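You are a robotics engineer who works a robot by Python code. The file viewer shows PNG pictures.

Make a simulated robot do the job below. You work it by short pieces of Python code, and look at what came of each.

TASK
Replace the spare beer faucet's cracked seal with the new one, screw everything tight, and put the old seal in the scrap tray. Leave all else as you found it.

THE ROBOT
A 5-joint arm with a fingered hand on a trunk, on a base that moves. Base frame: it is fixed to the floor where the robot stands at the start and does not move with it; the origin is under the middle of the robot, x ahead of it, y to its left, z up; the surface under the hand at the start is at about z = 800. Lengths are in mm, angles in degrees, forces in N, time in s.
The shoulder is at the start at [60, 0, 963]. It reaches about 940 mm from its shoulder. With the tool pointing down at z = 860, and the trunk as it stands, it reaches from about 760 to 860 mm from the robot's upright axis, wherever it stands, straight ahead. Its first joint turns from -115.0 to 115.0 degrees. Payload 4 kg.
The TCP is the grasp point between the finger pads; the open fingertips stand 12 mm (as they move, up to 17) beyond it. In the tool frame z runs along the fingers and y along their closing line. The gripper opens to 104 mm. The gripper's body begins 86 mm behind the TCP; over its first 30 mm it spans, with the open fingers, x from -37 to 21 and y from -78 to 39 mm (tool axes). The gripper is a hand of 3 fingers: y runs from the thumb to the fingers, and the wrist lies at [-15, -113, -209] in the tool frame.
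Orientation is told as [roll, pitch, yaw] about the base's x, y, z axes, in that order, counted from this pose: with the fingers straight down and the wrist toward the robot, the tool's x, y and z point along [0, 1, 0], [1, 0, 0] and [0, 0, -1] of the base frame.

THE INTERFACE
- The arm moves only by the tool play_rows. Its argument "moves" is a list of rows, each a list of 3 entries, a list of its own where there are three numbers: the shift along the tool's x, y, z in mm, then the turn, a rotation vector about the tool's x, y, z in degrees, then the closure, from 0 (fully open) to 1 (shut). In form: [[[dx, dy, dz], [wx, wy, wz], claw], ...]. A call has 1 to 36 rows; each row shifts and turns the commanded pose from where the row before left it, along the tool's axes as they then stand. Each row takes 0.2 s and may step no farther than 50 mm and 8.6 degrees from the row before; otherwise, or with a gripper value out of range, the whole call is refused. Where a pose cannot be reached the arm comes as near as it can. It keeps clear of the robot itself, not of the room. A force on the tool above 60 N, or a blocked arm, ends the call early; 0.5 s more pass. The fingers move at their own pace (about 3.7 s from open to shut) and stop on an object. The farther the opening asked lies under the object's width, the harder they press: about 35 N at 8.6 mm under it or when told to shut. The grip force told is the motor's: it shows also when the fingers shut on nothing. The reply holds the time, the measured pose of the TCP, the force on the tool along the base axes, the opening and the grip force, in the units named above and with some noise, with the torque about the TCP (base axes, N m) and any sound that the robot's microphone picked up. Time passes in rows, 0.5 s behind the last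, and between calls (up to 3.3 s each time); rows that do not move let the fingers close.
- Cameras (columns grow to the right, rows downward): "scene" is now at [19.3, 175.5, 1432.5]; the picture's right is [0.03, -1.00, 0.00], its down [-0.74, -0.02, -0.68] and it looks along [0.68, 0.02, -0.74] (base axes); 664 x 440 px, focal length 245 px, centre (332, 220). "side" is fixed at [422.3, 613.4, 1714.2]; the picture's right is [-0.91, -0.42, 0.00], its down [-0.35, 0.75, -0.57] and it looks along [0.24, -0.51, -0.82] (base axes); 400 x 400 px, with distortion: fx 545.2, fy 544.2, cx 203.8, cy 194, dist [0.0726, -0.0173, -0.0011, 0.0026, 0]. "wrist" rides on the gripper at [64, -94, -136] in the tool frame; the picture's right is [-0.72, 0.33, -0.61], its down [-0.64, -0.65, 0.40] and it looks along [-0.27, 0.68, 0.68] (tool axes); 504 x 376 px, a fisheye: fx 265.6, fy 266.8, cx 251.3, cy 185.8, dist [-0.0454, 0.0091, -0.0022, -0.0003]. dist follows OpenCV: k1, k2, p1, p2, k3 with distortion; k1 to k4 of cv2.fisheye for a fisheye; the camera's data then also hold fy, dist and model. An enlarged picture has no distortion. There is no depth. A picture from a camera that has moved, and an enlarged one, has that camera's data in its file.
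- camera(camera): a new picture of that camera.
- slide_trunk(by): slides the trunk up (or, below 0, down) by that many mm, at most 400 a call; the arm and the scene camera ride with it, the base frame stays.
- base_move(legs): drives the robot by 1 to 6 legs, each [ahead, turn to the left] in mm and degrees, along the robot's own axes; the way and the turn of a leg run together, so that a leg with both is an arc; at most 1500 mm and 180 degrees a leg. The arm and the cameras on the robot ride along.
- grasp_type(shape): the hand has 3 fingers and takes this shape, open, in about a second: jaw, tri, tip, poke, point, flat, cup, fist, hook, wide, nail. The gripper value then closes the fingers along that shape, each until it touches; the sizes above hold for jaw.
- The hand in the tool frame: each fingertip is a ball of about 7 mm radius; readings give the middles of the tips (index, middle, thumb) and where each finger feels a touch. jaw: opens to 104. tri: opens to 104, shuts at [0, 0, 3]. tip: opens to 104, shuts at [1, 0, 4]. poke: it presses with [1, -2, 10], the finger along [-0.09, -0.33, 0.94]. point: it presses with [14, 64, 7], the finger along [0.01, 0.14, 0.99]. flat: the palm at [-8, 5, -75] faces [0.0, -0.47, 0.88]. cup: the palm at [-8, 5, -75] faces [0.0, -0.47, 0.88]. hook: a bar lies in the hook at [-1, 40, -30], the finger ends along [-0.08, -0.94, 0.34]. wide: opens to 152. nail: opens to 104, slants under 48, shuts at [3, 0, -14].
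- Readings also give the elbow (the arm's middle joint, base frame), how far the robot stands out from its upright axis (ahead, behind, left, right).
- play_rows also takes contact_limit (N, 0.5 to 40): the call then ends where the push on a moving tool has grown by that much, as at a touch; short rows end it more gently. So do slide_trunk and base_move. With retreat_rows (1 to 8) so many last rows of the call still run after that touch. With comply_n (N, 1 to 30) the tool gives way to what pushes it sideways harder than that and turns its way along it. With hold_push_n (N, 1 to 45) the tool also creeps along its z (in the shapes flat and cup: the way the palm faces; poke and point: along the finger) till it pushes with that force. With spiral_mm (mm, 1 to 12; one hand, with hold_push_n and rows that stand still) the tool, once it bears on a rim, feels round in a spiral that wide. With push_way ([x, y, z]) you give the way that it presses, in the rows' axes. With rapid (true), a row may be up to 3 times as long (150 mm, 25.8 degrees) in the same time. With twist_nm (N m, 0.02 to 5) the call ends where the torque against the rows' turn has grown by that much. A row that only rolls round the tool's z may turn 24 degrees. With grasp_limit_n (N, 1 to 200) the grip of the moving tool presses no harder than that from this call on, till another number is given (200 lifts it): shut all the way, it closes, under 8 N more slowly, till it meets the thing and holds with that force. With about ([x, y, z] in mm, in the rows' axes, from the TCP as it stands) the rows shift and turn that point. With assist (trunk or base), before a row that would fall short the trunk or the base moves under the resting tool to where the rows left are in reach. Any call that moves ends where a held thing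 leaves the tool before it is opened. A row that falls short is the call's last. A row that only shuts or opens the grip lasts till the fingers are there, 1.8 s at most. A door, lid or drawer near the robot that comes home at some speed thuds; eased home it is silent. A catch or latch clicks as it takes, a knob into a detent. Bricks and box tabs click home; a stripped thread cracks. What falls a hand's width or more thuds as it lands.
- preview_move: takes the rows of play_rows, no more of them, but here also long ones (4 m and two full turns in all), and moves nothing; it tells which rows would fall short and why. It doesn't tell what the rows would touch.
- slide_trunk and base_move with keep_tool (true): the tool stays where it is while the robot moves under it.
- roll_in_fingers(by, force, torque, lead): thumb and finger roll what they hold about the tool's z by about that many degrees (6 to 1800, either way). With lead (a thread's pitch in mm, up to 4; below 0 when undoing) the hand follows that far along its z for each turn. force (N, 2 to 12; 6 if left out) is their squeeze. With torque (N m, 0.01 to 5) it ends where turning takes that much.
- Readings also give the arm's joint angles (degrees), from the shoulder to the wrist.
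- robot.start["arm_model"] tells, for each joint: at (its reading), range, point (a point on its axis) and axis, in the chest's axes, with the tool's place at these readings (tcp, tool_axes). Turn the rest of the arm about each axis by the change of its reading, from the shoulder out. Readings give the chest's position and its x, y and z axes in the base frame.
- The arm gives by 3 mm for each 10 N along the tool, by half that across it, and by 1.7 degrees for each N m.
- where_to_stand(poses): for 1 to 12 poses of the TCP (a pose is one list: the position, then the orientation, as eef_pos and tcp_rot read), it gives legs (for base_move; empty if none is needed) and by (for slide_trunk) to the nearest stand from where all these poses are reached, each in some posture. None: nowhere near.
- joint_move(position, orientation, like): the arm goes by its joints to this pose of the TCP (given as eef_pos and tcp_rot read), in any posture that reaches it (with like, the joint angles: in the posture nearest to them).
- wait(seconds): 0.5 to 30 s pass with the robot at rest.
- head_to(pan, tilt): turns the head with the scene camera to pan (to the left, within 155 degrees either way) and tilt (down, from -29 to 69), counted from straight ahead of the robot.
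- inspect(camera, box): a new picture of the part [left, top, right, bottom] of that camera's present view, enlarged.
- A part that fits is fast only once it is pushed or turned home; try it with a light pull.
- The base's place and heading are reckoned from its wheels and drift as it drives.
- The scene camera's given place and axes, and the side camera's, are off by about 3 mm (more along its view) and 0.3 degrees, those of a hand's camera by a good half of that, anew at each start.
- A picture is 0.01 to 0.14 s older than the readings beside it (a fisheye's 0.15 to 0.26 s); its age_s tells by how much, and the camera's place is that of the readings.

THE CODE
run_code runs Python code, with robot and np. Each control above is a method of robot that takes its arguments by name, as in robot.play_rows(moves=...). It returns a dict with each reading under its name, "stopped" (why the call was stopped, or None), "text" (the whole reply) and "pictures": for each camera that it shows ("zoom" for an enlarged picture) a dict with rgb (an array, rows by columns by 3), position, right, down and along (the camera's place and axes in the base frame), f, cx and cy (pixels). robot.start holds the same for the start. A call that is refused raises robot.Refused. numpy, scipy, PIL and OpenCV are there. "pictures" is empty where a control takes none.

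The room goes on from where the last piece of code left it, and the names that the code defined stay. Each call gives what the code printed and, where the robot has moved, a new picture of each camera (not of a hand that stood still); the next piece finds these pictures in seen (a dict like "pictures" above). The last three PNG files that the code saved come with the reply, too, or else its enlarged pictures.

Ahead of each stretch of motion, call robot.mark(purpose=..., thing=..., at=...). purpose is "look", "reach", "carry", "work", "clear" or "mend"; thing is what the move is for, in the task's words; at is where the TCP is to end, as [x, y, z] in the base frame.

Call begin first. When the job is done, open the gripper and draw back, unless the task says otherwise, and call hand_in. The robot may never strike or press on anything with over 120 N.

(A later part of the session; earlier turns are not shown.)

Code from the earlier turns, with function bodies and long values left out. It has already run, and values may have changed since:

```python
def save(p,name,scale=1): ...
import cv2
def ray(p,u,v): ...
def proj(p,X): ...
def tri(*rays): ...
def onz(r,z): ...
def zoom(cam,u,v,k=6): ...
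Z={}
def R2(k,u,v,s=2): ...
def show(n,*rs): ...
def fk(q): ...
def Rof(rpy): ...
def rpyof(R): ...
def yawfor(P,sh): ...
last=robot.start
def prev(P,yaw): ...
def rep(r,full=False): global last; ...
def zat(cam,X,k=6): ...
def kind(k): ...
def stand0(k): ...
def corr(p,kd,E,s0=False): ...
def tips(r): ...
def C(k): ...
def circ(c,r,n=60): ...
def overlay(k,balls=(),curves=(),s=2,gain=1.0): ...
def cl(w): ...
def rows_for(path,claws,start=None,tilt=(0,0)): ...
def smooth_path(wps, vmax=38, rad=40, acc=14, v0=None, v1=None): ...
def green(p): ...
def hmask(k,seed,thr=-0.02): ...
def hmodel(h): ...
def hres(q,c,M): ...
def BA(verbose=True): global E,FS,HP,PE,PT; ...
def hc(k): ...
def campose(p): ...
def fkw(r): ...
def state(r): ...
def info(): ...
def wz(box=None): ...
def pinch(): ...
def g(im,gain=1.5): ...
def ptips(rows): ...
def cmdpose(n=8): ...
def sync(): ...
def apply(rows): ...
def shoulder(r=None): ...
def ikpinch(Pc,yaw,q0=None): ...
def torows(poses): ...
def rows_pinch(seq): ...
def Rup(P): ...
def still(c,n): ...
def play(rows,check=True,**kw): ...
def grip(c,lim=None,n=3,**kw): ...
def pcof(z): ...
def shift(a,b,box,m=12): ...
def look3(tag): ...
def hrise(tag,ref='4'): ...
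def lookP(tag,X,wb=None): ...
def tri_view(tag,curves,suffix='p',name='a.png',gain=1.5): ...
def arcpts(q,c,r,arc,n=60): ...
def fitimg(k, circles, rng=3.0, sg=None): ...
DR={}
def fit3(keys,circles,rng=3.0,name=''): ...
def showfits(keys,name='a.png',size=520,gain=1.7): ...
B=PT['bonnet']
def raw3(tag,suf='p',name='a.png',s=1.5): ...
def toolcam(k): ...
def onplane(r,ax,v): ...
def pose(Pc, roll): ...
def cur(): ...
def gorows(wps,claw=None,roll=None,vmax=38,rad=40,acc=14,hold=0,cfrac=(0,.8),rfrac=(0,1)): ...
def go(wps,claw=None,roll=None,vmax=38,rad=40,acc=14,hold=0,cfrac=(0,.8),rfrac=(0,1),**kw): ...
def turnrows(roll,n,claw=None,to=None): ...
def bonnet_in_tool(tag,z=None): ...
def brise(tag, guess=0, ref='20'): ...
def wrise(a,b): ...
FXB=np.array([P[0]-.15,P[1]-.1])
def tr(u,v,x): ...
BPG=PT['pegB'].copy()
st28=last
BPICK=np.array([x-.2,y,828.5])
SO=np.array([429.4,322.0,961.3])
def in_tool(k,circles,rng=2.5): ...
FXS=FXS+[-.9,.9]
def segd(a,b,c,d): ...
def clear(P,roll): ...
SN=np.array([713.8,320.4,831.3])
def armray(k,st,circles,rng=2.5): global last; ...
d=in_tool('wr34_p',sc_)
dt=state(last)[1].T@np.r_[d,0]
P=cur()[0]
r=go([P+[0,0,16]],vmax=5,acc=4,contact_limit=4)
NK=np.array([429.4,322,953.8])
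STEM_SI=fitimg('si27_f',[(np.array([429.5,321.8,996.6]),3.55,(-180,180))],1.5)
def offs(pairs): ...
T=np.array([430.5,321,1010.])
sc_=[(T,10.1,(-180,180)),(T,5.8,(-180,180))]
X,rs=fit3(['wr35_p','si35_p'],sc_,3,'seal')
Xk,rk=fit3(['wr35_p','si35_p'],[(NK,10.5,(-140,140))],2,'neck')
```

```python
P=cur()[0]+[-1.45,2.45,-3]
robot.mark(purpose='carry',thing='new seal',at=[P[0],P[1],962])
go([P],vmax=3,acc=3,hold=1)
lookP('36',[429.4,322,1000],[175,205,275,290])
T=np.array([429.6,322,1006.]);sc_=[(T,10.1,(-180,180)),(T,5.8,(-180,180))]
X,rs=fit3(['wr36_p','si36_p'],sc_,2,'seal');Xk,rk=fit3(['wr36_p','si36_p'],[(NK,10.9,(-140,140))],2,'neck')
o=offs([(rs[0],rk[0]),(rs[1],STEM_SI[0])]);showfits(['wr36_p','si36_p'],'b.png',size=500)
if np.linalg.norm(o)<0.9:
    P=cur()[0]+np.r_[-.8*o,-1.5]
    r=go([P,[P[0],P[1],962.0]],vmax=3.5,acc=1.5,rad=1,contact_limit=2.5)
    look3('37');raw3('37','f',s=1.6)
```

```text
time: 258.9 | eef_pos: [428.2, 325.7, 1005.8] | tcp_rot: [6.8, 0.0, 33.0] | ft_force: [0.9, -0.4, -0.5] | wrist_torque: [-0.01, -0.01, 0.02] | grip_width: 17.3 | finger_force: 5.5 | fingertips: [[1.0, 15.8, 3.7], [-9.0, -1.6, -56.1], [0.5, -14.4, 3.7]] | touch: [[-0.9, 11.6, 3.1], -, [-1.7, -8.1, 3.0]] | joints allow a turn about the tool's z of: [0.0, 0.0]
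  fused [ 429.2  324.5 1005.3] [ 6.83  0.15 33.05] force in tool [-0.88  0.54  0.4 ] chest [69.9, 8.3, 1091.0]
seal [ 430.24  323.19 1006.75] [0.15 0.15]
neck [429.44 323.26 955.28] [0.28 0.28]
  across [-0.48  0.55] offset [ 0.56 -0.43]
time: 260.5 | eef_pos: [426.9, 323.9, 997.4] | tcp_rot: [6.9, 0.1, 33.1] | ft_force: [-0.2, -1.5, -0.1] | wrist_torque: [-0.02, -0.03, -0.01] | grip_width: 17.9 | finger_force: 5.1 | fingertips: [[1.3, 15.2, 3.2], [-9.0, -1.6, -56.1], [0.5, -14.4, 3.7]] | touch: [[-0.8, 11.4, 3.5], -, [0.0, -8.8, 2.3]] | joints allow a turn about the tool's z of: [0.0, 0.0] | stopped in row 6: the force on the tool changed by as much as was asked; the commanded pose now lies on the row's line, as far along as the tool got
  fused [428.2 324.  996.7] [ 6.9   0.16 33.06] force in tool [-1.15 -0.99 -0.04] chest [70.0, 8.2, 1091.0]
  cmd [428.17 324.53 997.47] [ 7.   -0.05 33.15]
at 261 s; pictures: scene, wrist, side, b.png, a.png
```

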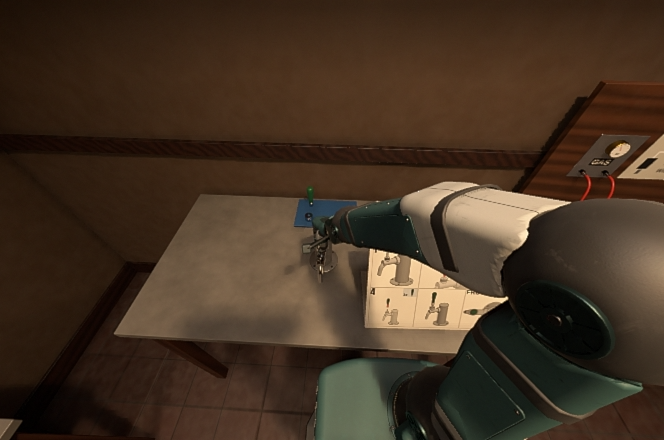

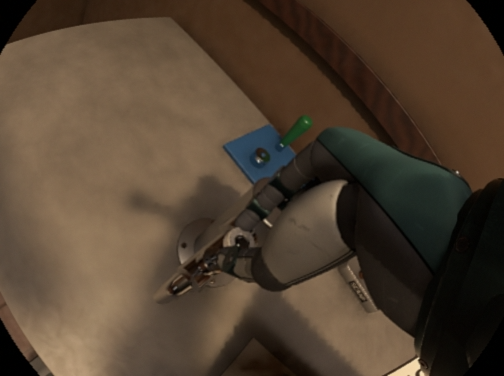

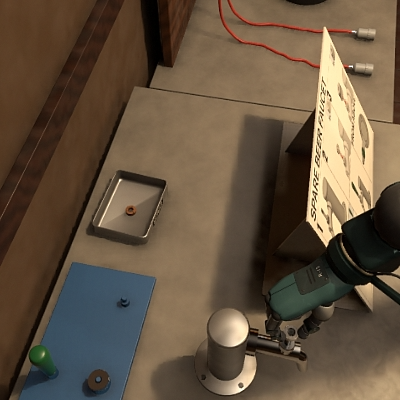

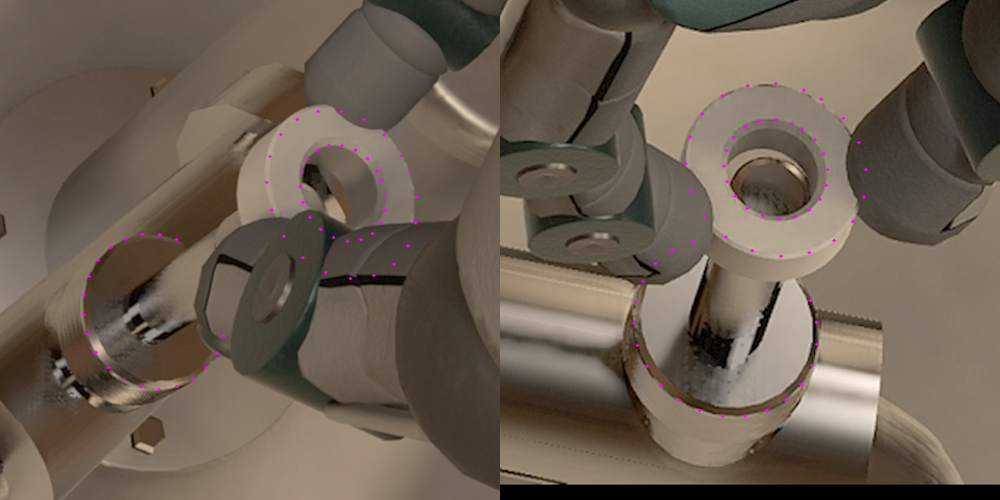

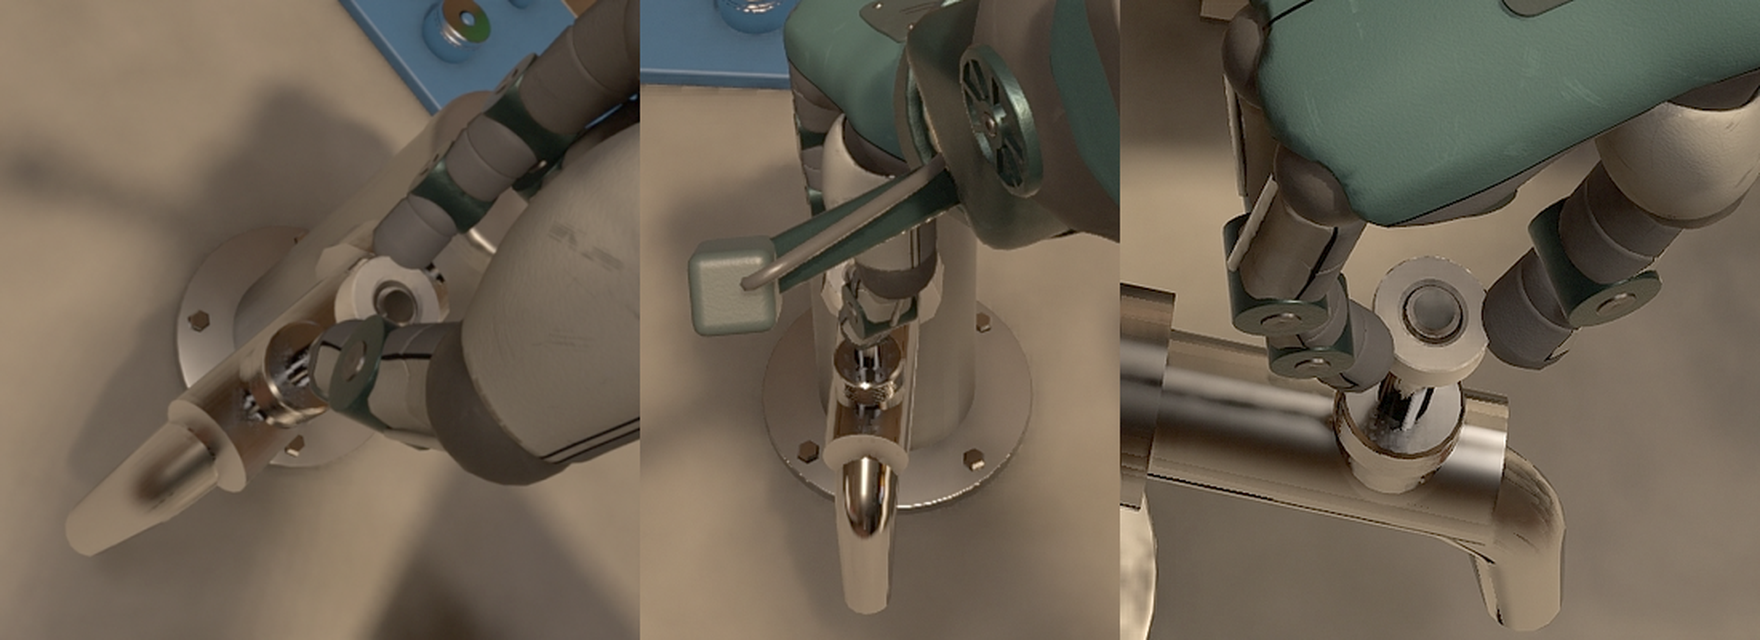

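```python
P=cur()[0]+[0.1,-.6,-2]
r=go([P,[P[0],P[1],961.0]],vmax=4,acc=2,rad=1,contact_limit=4,hold=2)
st38=last;look3('38');raw3('38','f',s=1.6)
X,rs=fit3(['wr38_f','si38_f'],[(SO,10.1,(-140,140)),(SO,5.8,(-100,100))],2.5,'seal')
print('height by side',tri(rs[1],(np.array([429.4,322,900]),np.array([0,0,1.]))),tri(fitimg('si27_f',[(SO,10.1,(-140,140)),(SO,5.8,(-100,100))],2)[0],(np.array([429.4,322,900]),np.array([0,0,1.]))))
```

```text
time: 263.5 | eef_pos: [428.3, 323.6, 960.7] | tcp_rot: [6.9, 0.1, 32.9] | ft_force: [0.7, -3.5, 2.3] | mean force: [0.04, -2.86, 1.95] | wrist_torque: [-0.02, 0.02, 0.03] | grip_width: 18.0 | finger_force: 4.6 | fingertips: [[1.3, 15.2, 3.2], [-9.7, -1.7, -57.1], [1.9, -14.5, 3.0]] | touch: [[-0.1, 10.7, 2.9], [-4.4, 2.3, -32.8], [-0.5, -8.5, 2.5]] | joints allow a turn about the tool's z of: [0.0, 0.0]
  fused [428.7 323.8 961.1] [ 6.93  0.04 33.06] force in tool [-2.17 -1.53 -2.23] chest [69.8, 7.8, 1091.0]
seal [429.74 322.02 961.65] [0.38 0.38]
height by side (array([429.47595286, 322.00197794, 960.68566208]), [0.07597860577875983, 0.07597860577871718]) (array([429.51433742, 322.00300755, 961.12024488]), [0.11437696963305152, 0.11437696963312255])
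at 264 s; pictures: scene, wrist, side, a.png
```

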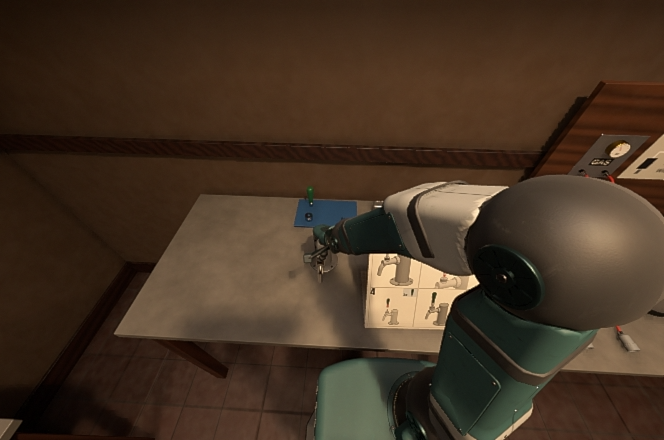

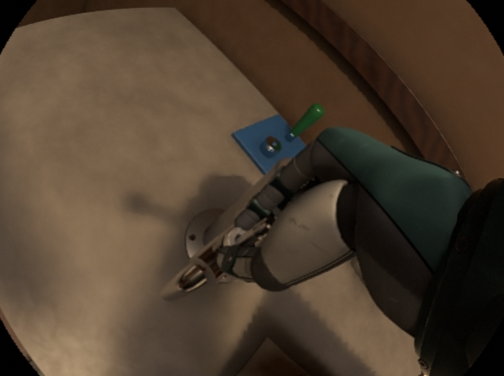

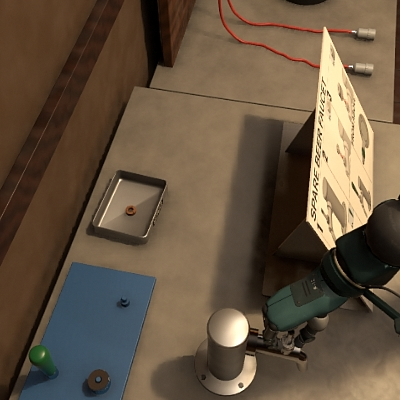

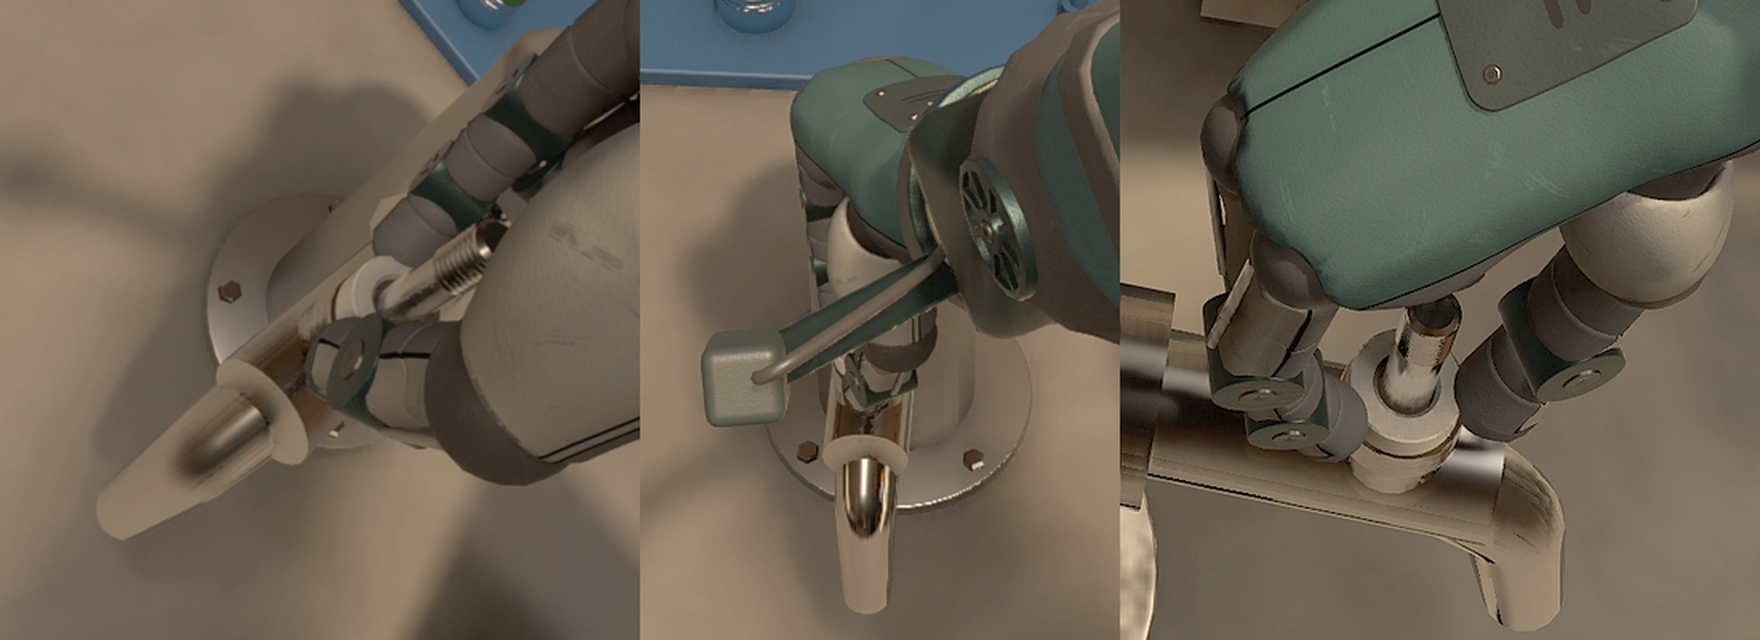

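```python
P=cur()[0]
robot.mark(purpose='clear',thing='new seal',at=[P[0],P[1],1030])
play(turnrows(7,1,claw=cl(26),to=P+[.5,-1,0.3])+still(cl(36),1))
robot.mark(purpose='reach',thing='bonnet nut',at=BPICK.tolist())
P=cur()[0]
go([[P[0],P[1],1055],[640,435,1020],[BPICK[0],BPICK[1],930],[BPICK[0],BPICK[1],850]],claw=cl(45),cfrac=(.2,.6),roll=5,rfrac=(.25,.8),rad=[36,60,35],acc=10,hold=1)
st39=last;Z['wr39_p']=wz([175,205,275,290]);Z['sc39_f']=zoom('scene',322,256,8);Z['si39_f']=zoom('side',289,342,8)
NP=np.array([682.5,456.8,833.6]);nc=[(NP,16.3,(-180,180)),(NP,5.5,(-110,110))]
d=in_tool('wr39_p',nc)
keep=last;last=st28;print('ref');in_tool('wr28_p',nc);last=keep
showfits(['wr39_p'],'b.png',500)
save(g(np.hstack([cv2.resize(Z['sc39_f']['rgb'][100:300,250:400],None,fx=2,fy=2,interpolation=cv2.INTER_CUBIC),Z['si39_f']['rgb']]),1.3),'a.png',1.7)
```

```text
time: 265.0 | eef_pos: [428.9, 323.6, 960.5] | tcp_rot: [6.9, 0.1, 32.9] | ft_force: [0.6, -1.3, 0.6] | wrist_torque: [0.05, 0.0, 0.0] | grip_width: 37.9 | finger_force: 0.0 | fingertips: [[0.7, 24.9, 4.7], [-8.9, -3.2, -46.0], [-0.1, -26.4, 2.7]] | touch: [-, [-3.1, 3.2, -29.2], -] | joints allow a turn about the tool's z of: [0.0, 0.0]
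  fused [429.  323.5 960.7] [ 6.92  0.05 32.97] force in tool [-1.33 -0.2  -0.77] chest [69.8, 8.1, 1091.0]
time: 268.9 | eef_pos: [684.1, 457.9, 851.8] | tcp_rot: [5.0, 0.0, 29.8] | ft_force: [-0.4, 0.0, -0.7] | wrist_torque: [-0.01, -0.01, 0.03] | grip_width: 44.7 | finger_force: 0.1 | fingertips: [[0.2, 29.2, 3.7], [-8.8, -4.4, -47.0], [1.0, -30.4, 3.1]] | joints allow a turn about the tool's z of: [0.0, 0.0]
  fused [684.3 457.3 850.2] [ 5.01  0.09 29.73] force in tool [ 0.14 -0.35  0.72] chest [69.8, 8.3, 1091.0]
  centre minus pinch (base) [-1.68 -0.15] score 0.79
ref
  centre minus pinch (base) [0.84 0.48] score 0.72
at 269 s; pictures: scene, wrist, side, b.png, a.png
```

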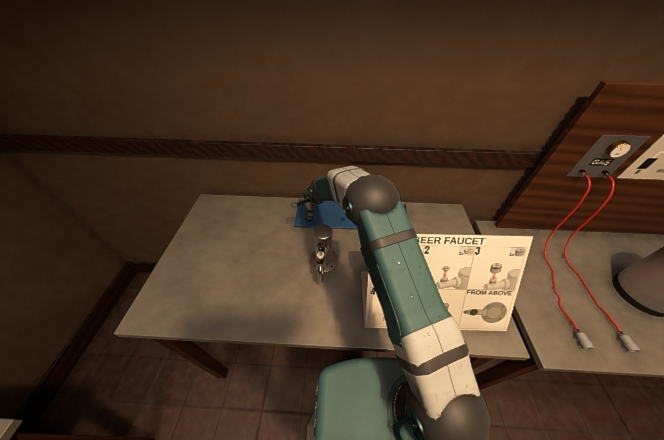

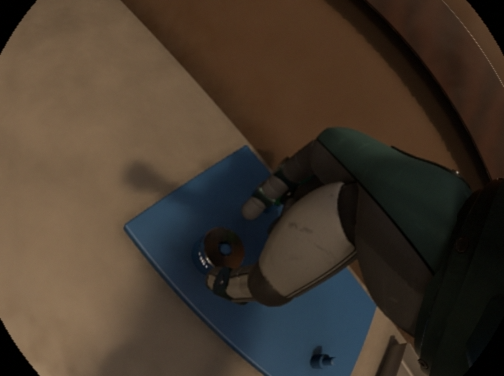

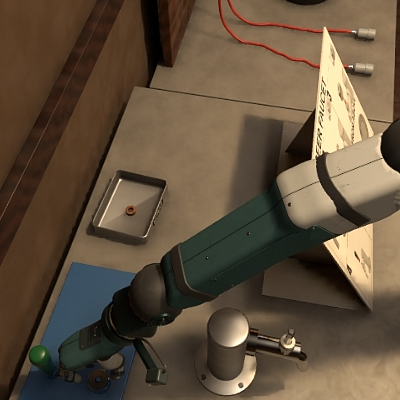

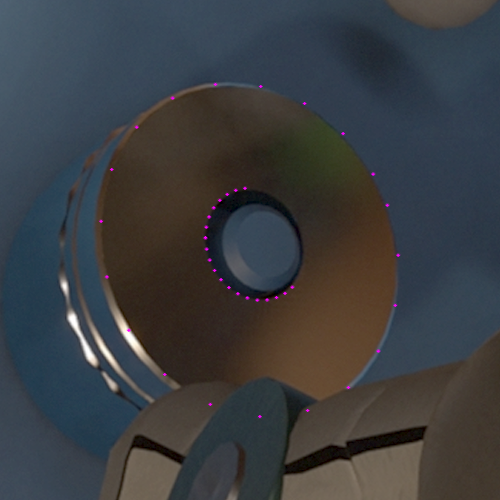

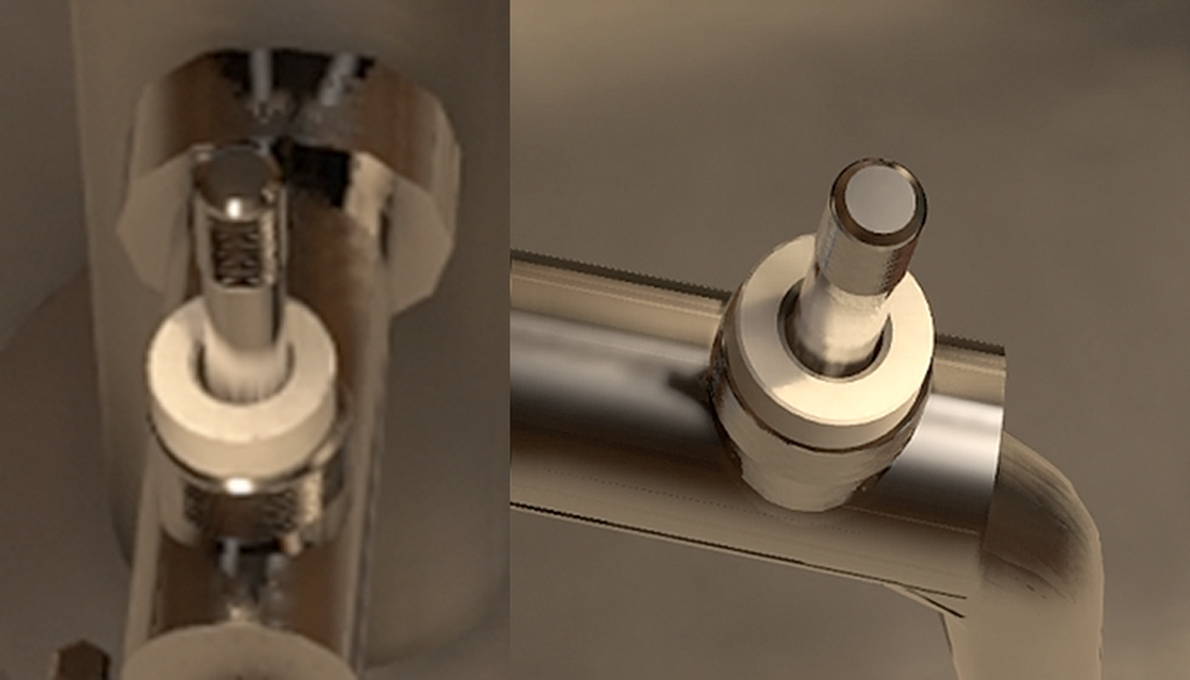

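```python
P=cur()[0]+[-1.3,-.5,0];P[2]=829.5
robot.mark(purpose='reach',thing='bonnet nut',at=P.tolist())
go([P],vmax=8,acc=6,claw=cl(42),hold=1)
Z['wr40_p']=wz([175,205,275,290]);d=in_tool('wr40_p',nc)-[.84,.48];dt=state(last)[1].T@np.r_[d,0];print(dt)
if abs(dt[0])<0.8 and abs(dt[1])<1.3:
    grip(1.0,7,n=2);st40=last;lookP('40',BPG,[175,205,275,290]);in_tool('wr40_p',nc);raw3('40',s=1.3)
```

```text
time: 269.9 | eef_pos: [681.6, 456.4, 829.3] | tcp_rot: [5.0, 0.1, 29.8] | ft_force: [1.1, 0.0, -1.4] | wrist_torque: [0.01, 0.03, 0.0] | grip_width: 42.6 | finger_force: 0.1 | fingertips: [[0.2, 29.2, 3.7], [-8.8, -4.4, -47.0], [-0.4, -29.8, 3.0]] | joints allow a turn about the tool's z of: [0.0, 0.0]
  fused [682.8 456.3 829.6] [ 5.01 -0.   29.73] force in tool [-0.67  0.96  1.35] chest [69.9, 8.3, 1091.0]
  centre minus pinch (base) [-0.81  1.31] score 0.81
[ 1.53174708 -1.02013149  0.13432899]
at 270 s; pictures: scene, wrist, side, 419_zoom.png
```

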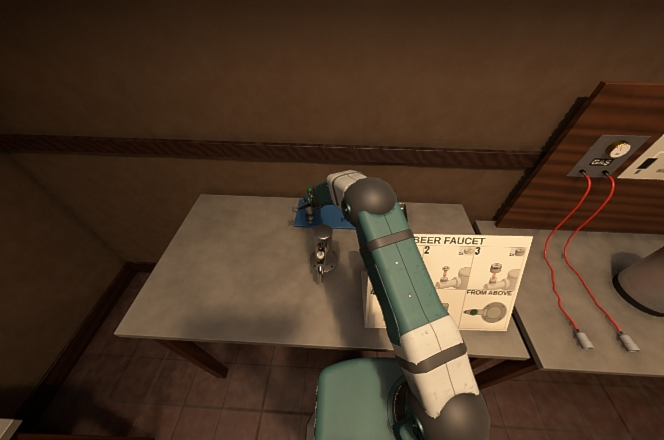

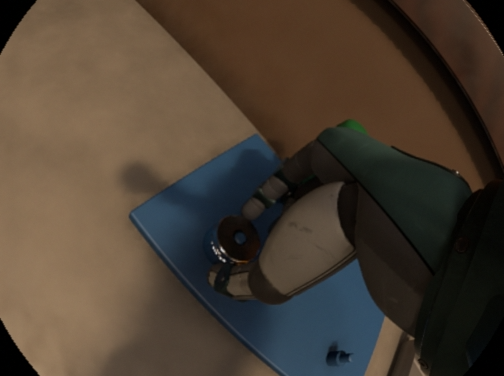

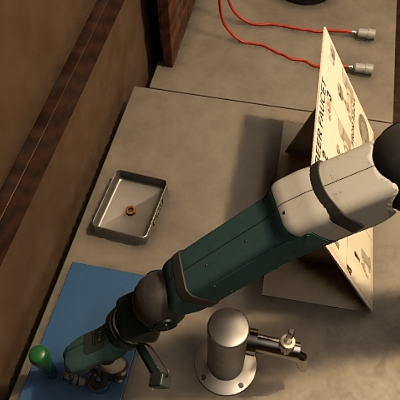

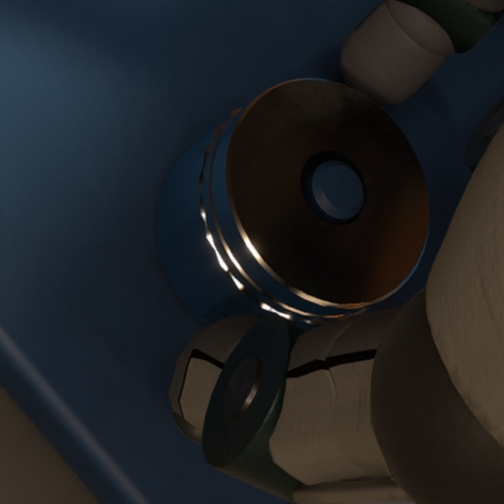

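```python
P=cur()[0]+[-1.0,.8,0]
play(turnrows(5,1,claw=cl(38),to=P)+still(1.0,2),grasp_limit_n=7)
st40=last;lookP('40',BPG,[175,205,275,290]);d=in_tool('wr40_p',nc)
if np.linalg.norm(d-[.84,.48])<1.6 and last['finger_force']>5:
    robot.mark(purpose='carry',thing='bonnet nut',at=[*FXB,967])
    r=go([P+[0,0,28]],vmax=5,acc=4,contact_limit=4)
    if not r['stopped']:
        go([[P[0]-1,P[1]-.5,935],[640,435,1030],[429.3,322.4,1056],[429.3,322.4,1020]],vmax=34,acc=9,rad=[35,60,24],hold=2)
        st41=last;lookP('41',[429.4,322,1005],[175,205,275,290]);raw3('41',s=1.6)
```

```text
time: 271.8 | eef_pos: [680.6, 457.8, 829.2] | tcp_rot: [5.1, 0.0, 29.8] | ft_force: [-0.8, -1.5, -0.6] | mean force: [-0.05, -0.35, 0.33] | wrist_torque: [0.0, 0.0, 0.0] | grip_width: 29.8 | finger_force: 6.4 | fingertips: [[-0.6, 23.3, 4.0], [-9.4, -3.9, -54.1], [0.4, -19.9, 2.8]] | touch: [[0.6, 17.2, 4.0], -, [-1.6, -14.2, 3.3]] | joints allow a turn about the tool's z of: [0.0, 0.0]
  fused [681.4 457.  829.7] [ 5.09 -0.1  29.75] force in tool [-0.25 -0.22 -0.35] chest [69.8, 8.3, 1091.0]
  centre minus pinch (base) [2.9  0.27] score 0.65
at 272 s; pictures: scene, wrist, side, 423_zoom.png, 425_zoom.png, 427_zoom.png
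```

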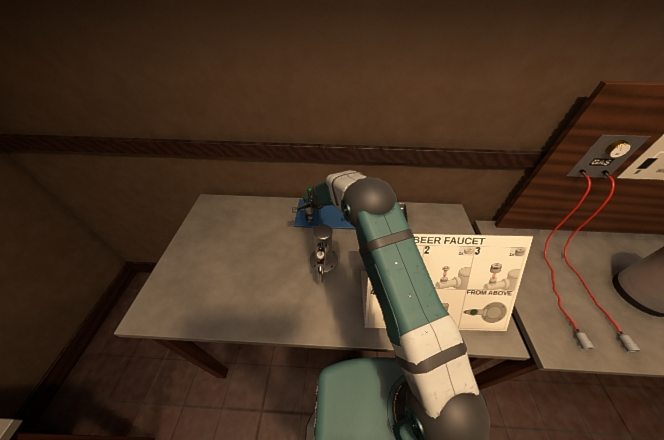

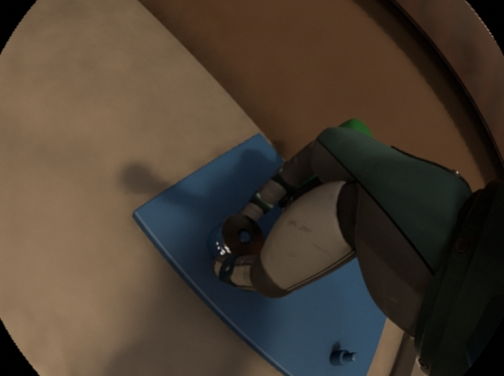

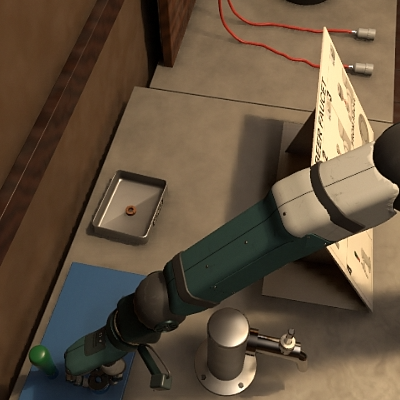

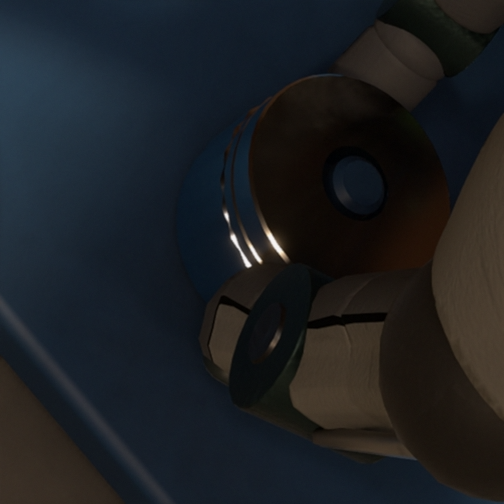

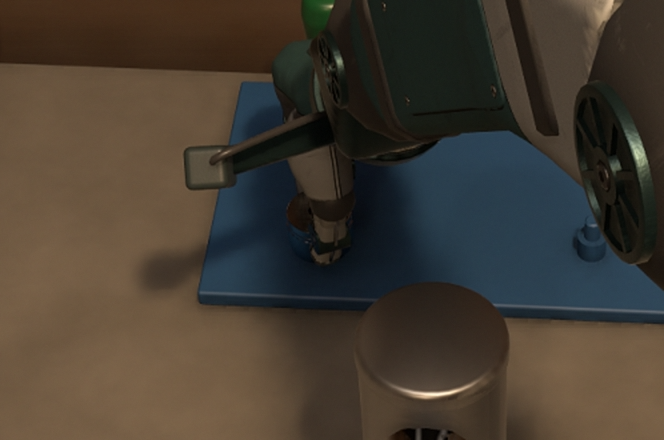

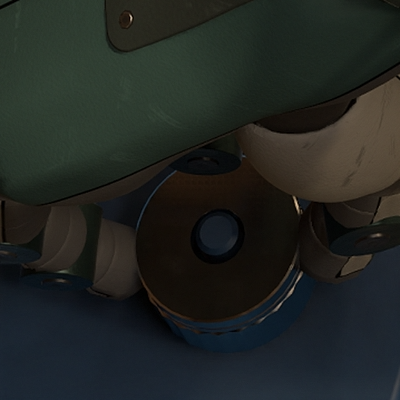

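```python
robot.mark(purpose='carry',thing='bonnet nut',at=[*FXB,967])
r=go([P+[0,0,28]],vmax=5,acc=4,contact_limit=4)
if not r['stopped']:
    go([[P[0]-1,P[1]-.5,935],[640,435,1030],[428.2,322.2,1056],[428.2,322.2,1021]],vmax=34,acc=9,rad=[35,60,24],hold=3)
    st41=last;lookP('41',[429.4,322,1005],[175,205,275,290]);raw3('41',s=1.6)
```

```text
time: 273.5 | eef_pos: [680.0, 458.4, 858.5] | tcp_rot: [5.1, 0.0, 29.8] | ft_force: [-0.2, -0.7, -1.3] | wrist_torque: [0.02, 0.04, -0.05] | grip_width: 29.8 | finger_force: 6.7 | fingertips: [[-0.6, 23.3, 4.0], [-8.7, -3.4, -57.9], [0.4, -19.9, 2.8]] | touch: [[1.0, 17.9, 4.4], -, [-0.8, -13.5, 2.6]] | joints allow a turn about the tool's z of: [0.0, 0.0]
  fused [681.  457.1 857.8] [5.130e+00 1.000e-02 2.967e+01] force in tool [-0.62 -0.52  1.25] chest [69.8, 8.3, 1091.0]
time: 277.6 | eef_pos: [426.8, 321.2, 1020.9] | tcp_rot: [5.2, 0.2, 35.2] | ft_force: [0.0, -0.3, -0.4] | mean force: [0.21, -0.04, -0.63] | wrist_torque: [0.04, -0.01, 0.01] | grip_width: 30.1 | finger_force: 7.4 | fingertips: [[-0.6, 23.3, 4.0], [-8.7, -3.4, -57.9], [0.9, -20.0, 3.0]] | touch: [[1.6, 17.8, 4.8], -, [-0.4, -14.4, 3.9]] | joints allow a turn about the tool's z of: [0.0, 0.0]
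  fused [ 428.   321.  1020.4] [ 5.17  0.21 35.19] force in tool [-0.21  0.15  0.61] chest [69.8, 8.3, 1091.0]
at 278 s; pictures: scene, wrist, side, a.png
```

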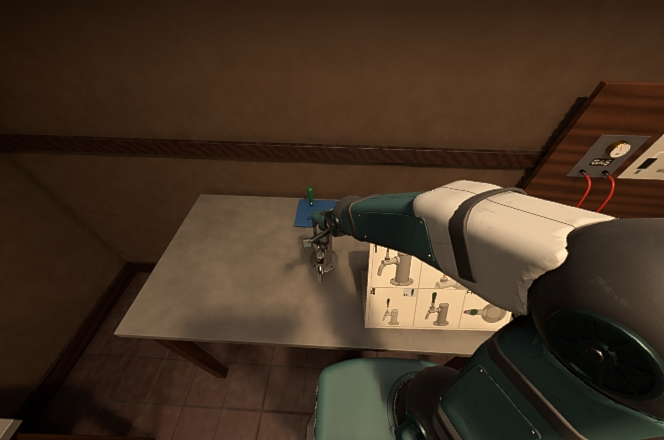

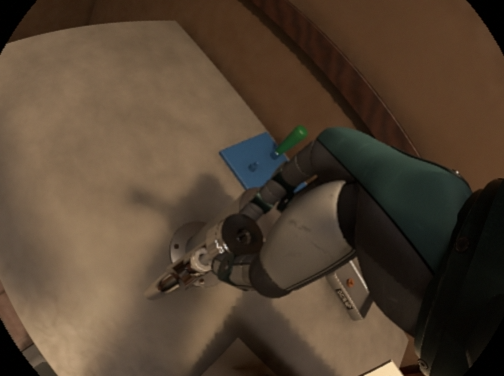

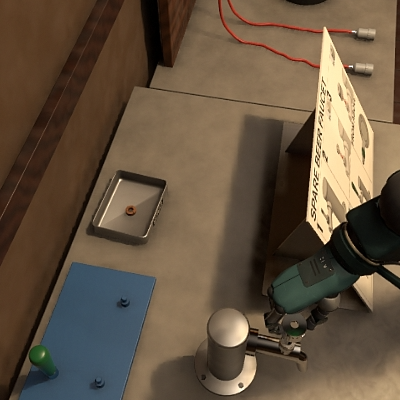

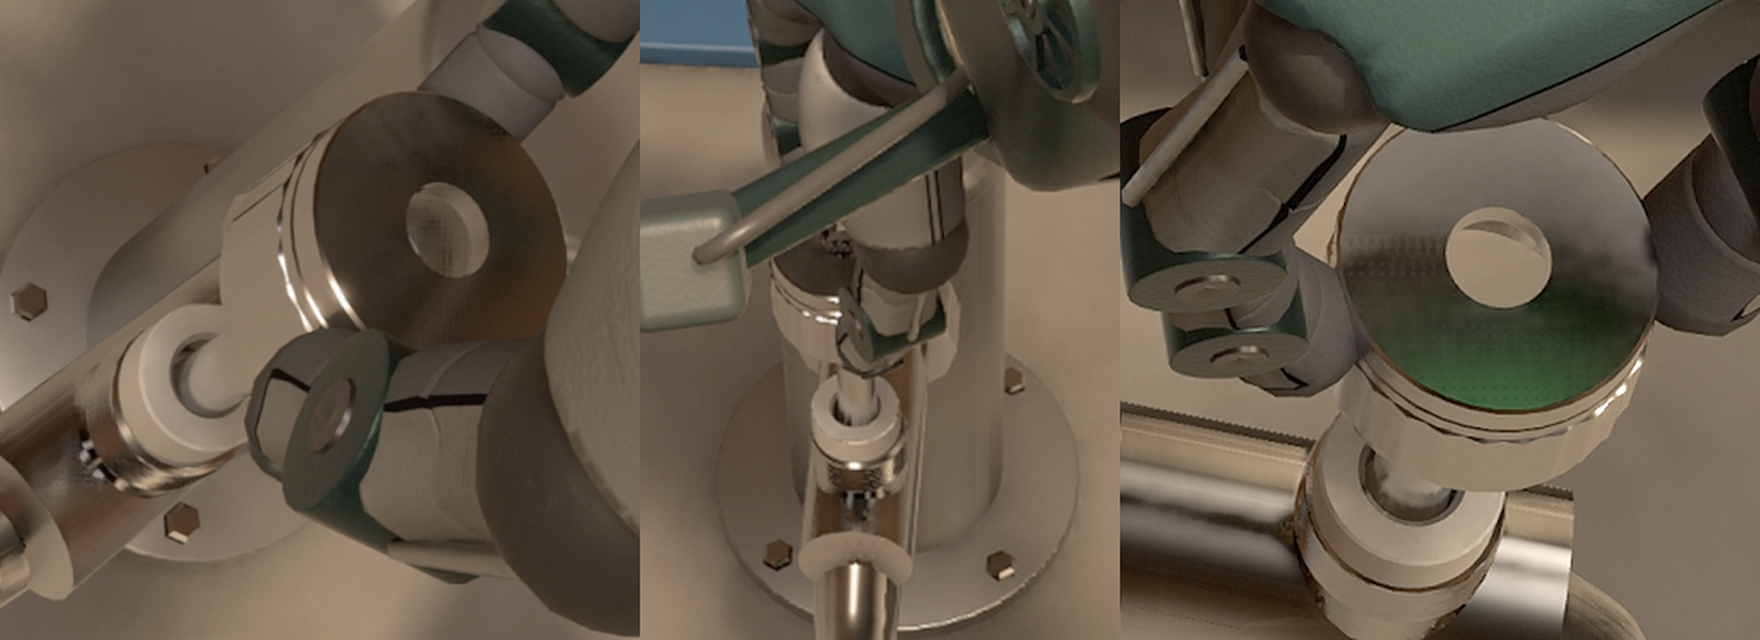

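```python
sl=[(SO,10.1,(-140,140)),(SO,5.8,(-100,100))]
so=offs([(fitimg('sc39_f',sl,2)[0],fitimg('sc39_f',[(np.array([429.5,321.8,996.6]),3.55,(-180,180)),(np.array([429.5,321.8,995.4]),4.76,(-180,180))],1.5)[0]),(fitimg('si39_f',sl,2)[0],STEM_SI[0])])
def nutoff(tag):
    z=state(last)[0][2]+5;T=np.array([429.5,322,z]);K=['wr%s_p'%tag,'si%s_p'%tag]
    for k in K: DR[k]=[]
    X,rs=fit3(K,[(T,16.3,(-180,180)),(T,5.5,(-180,180))],2.5,'nut')
    rk,_,U,_=fitimg(K[0],[(SO,10.1,(-110,60)),(SO-[0,0,7.3],10.4,(-80,70))],2.5);DR[K[0]].append(U)
    rk=(rk[0],(onz(rk,SO[2])-np.r_[so,0]-rk[0]))
    o=offs([(rs[0],rk),(rs[1],STEM_SI[0])]);showfits(K,'b.png',size=560);return o
o=nutoff('41')
if np.linalg.norm(o)<3.5:
    P=cur()[0]+np.r_[-o,-22]
    go([P],vmax=5,acc=4,hold=3,contact_limit=3)
    lookP('42',[429.4,322,995],[175,205,275,290]);o=nutoff('42')
```

```text
across [ 0.43 -0.02] offset [-0.03  0.45]
nut [ 428.65  322.95 1026.82] [0.14 0.14]
  across [ 0.72 -0.9 ] offset [-0.91  0.62]
time: 279.6 | eef_pos: [428.4, 321.2, 997.6] | tcp_rot: [5.1, 0.2, 35.2] | ft_force: [-0.2, 0.4, 0.0] | mean force: [-0.01, 0.11, -0.58] | wrist_torque: [0.0, -0.01, -0.01] | grip_width: 30.1 | finger_force: 6.8 | fingertips: [[-0.6, 23.3, 4.0], [-8.7, -3.4, -57.9], [0.9, -20.0, 3.0]] | touch: [[0.1, 17.7, 3.9], -, [0.3, -14.0, 3.2]] | joints allow a turn about the tool's z of: [0.0, 0.0]
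  fused [429.1 321.6 998.2] [ 5.13  0.11 35.27] force in tool [0.04 0.06 0.59] chest [69.8, 8.3, 1091.0]
nut [ 429.79  322.6  1003.95] [0.03 0.03]
  across [0.6  0.15] offset [0.13 0.62]
at 280 s; pictures: scene, wrist, side, b.png
```

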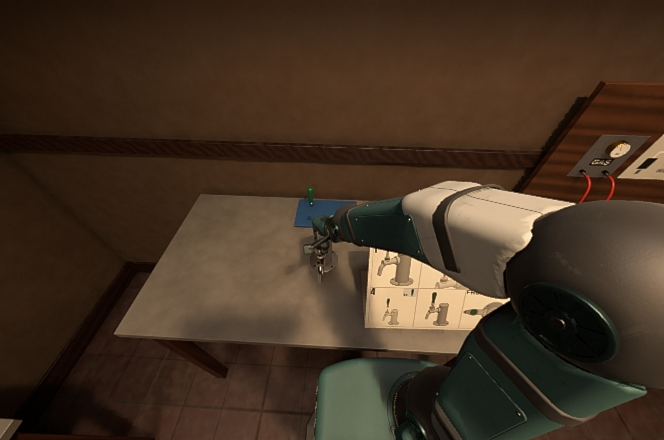

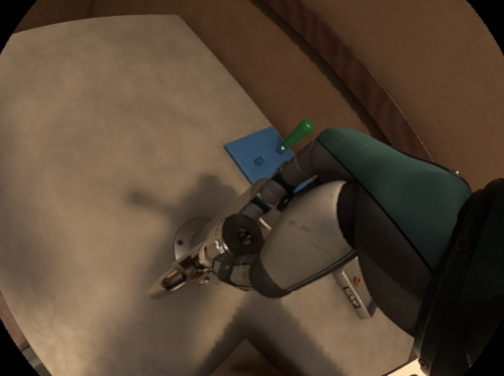

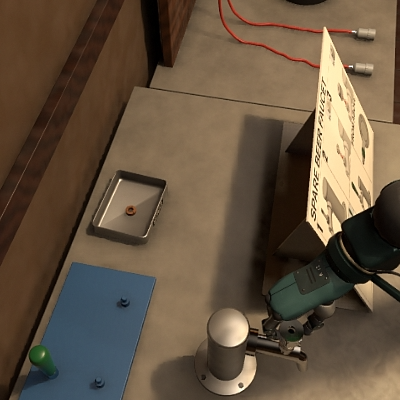

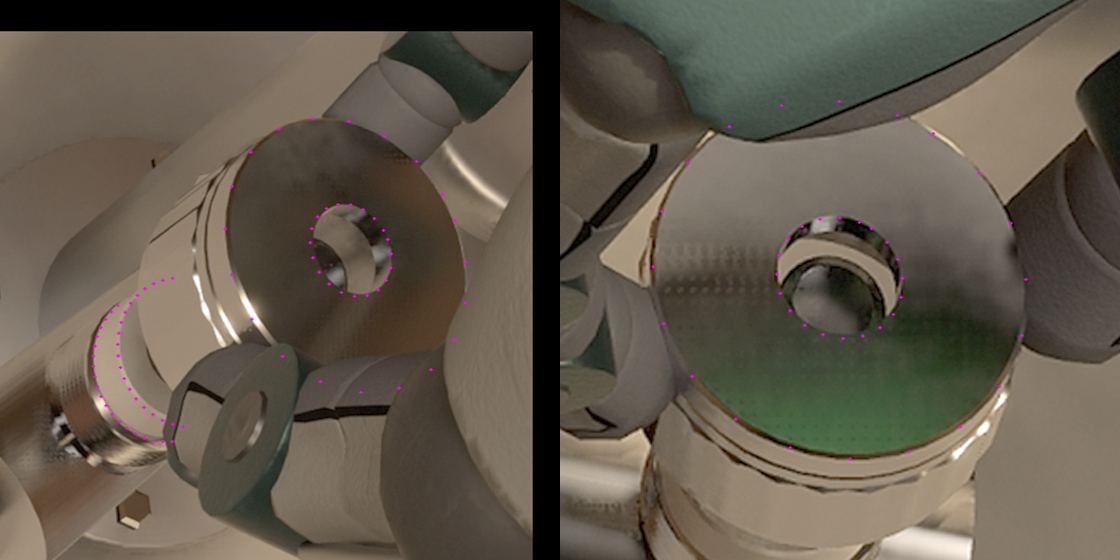

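```python
P=cur()[0]+[-.1,-.6,-1.5]
r=go([P,[P[0],P[1],964.5]],vmax=3.5,acc=1.5,rad=1,contact_limit=4,hold=2)
st43=last;look3('43');raw3('43','f',s=1.5);brise('43')
```

```text
time: 282.9 | eef_pos: [428.6, 320.8, 966.3] | tcp_rot: [5.1, 0.1, 35.2] | ft_force: [-0.6, 0.3, 2.4] | mean force: [-0.35, 1.38, 2.61] | wrist_torque: [0.07, 0.0, -0.01] | grip_width: 30.4 | finger_force: 7.2 | fingertips: [[-0.6, 23.3, 4.0], [-8.7, -3.4, -57.9], [0.9, -20.0, 3.0]] | touch: [[1.3, 17.5, 4.1], -, [0.1, -13.5, 2.3]] | joints allow a turn about the tool's z of: [0.0, 0.0]
  fused [429.1 320.8 965.1] [ 5.06  0.09 35.26] force in tool [ 1.55  0.51 -2.48] chest [69.6, 8.3, 1091.0]
   side rise 4.32 across 0.13 px (0.81) | wrist rise 5.51 off 0.48
at 283 s; pictures: scene, wrist, side, a.png
```

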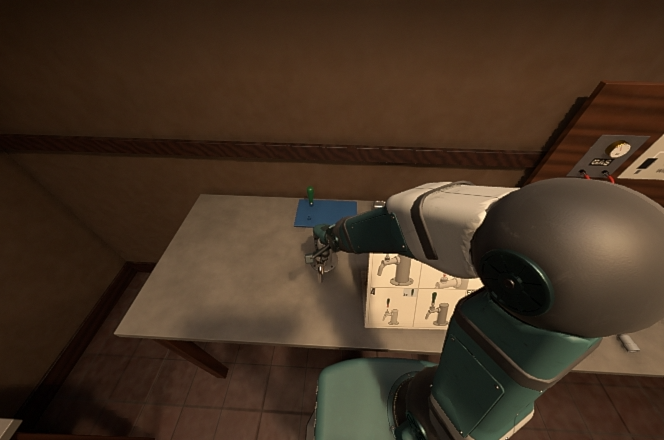

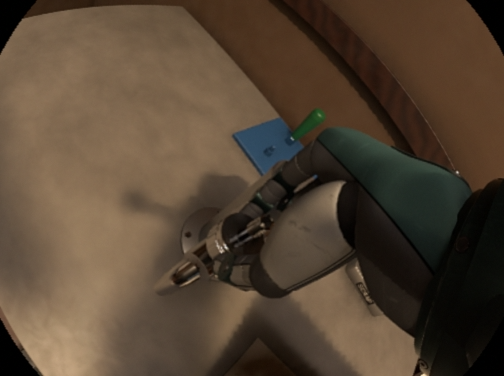

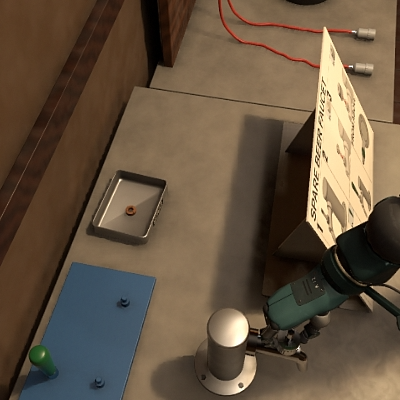

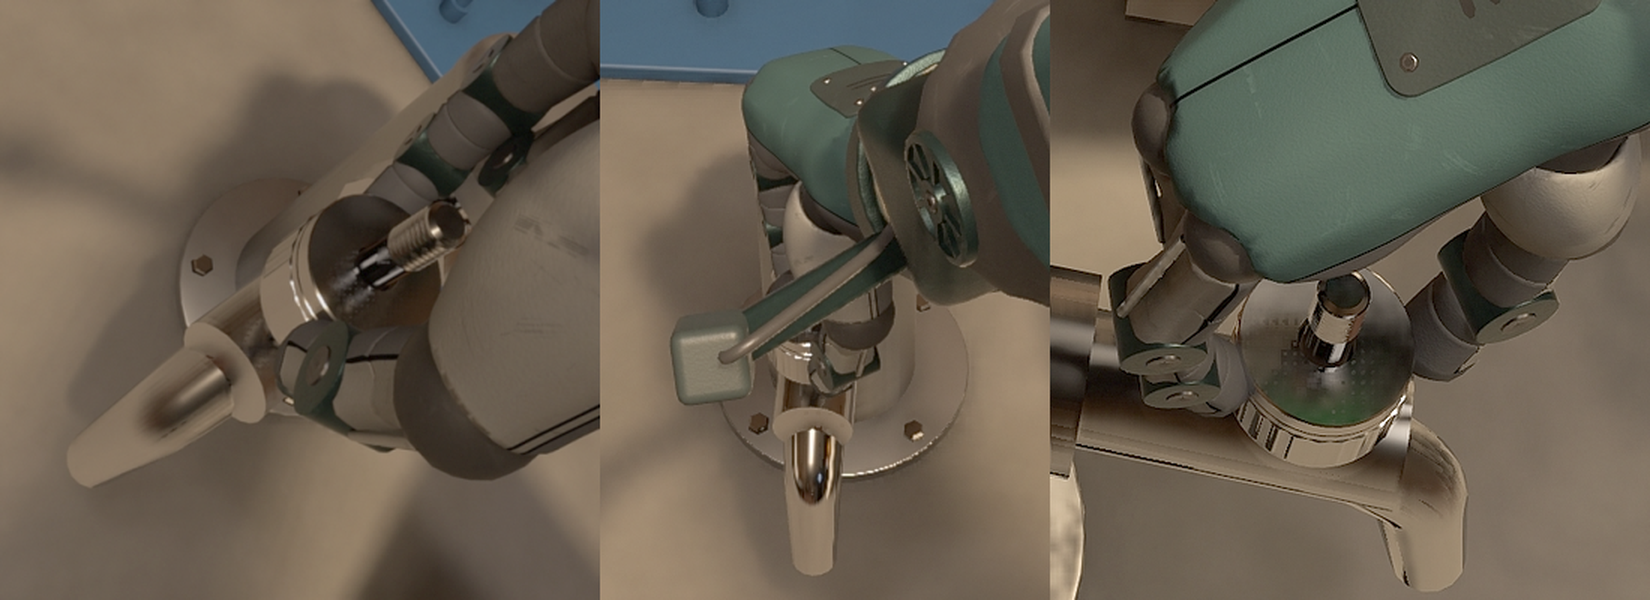

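```python
robot.mark(purpose='work',thing='bonnet nut',at=cur()[0].tolist())
r=rep(robot.roll_in_fingers(by=130,force=6));info()
look3('44');brise('44');wrise('43','44');d=bonnet_in_tool('44',B[2]+3.7);raw3('44','f',s=1.3)
```

```text
time: 291.8 | eef_pos: [428.8, 320.8, 964.5] | tcp_rot: [5.0, 0.0, 35.2] | ft_force: [-0.4, 0.2, -0.2] | wrist_torque: [0.01, 0.01, -0.03] | grip_width: 37.0 | finger_force: 0.0 | fingertips: [[5.6, 26.7, 3.4], [-7.5, -3.6, -50.6], [-4.6, -24.4, 3.0]] | fingers rolled: 127.0 | strokes: 4
  fused [429.5 320.2 963.7] [ 5.08 -0.   35.15] force in tool [ 0.37 -0.21  0.23] chest [69.8, 8.3, 1091.0]
   side rise 3.58 across -0.33 px (0.93) | wrist rise 4.54 off 0.65
   step by wrist 0.09 across 0.13 px 0.87 0.97
  axis minus pinch (base) [1.34 1.59] score 1.24
at 292 s; pictures: scene, wrist, side, a.png
```

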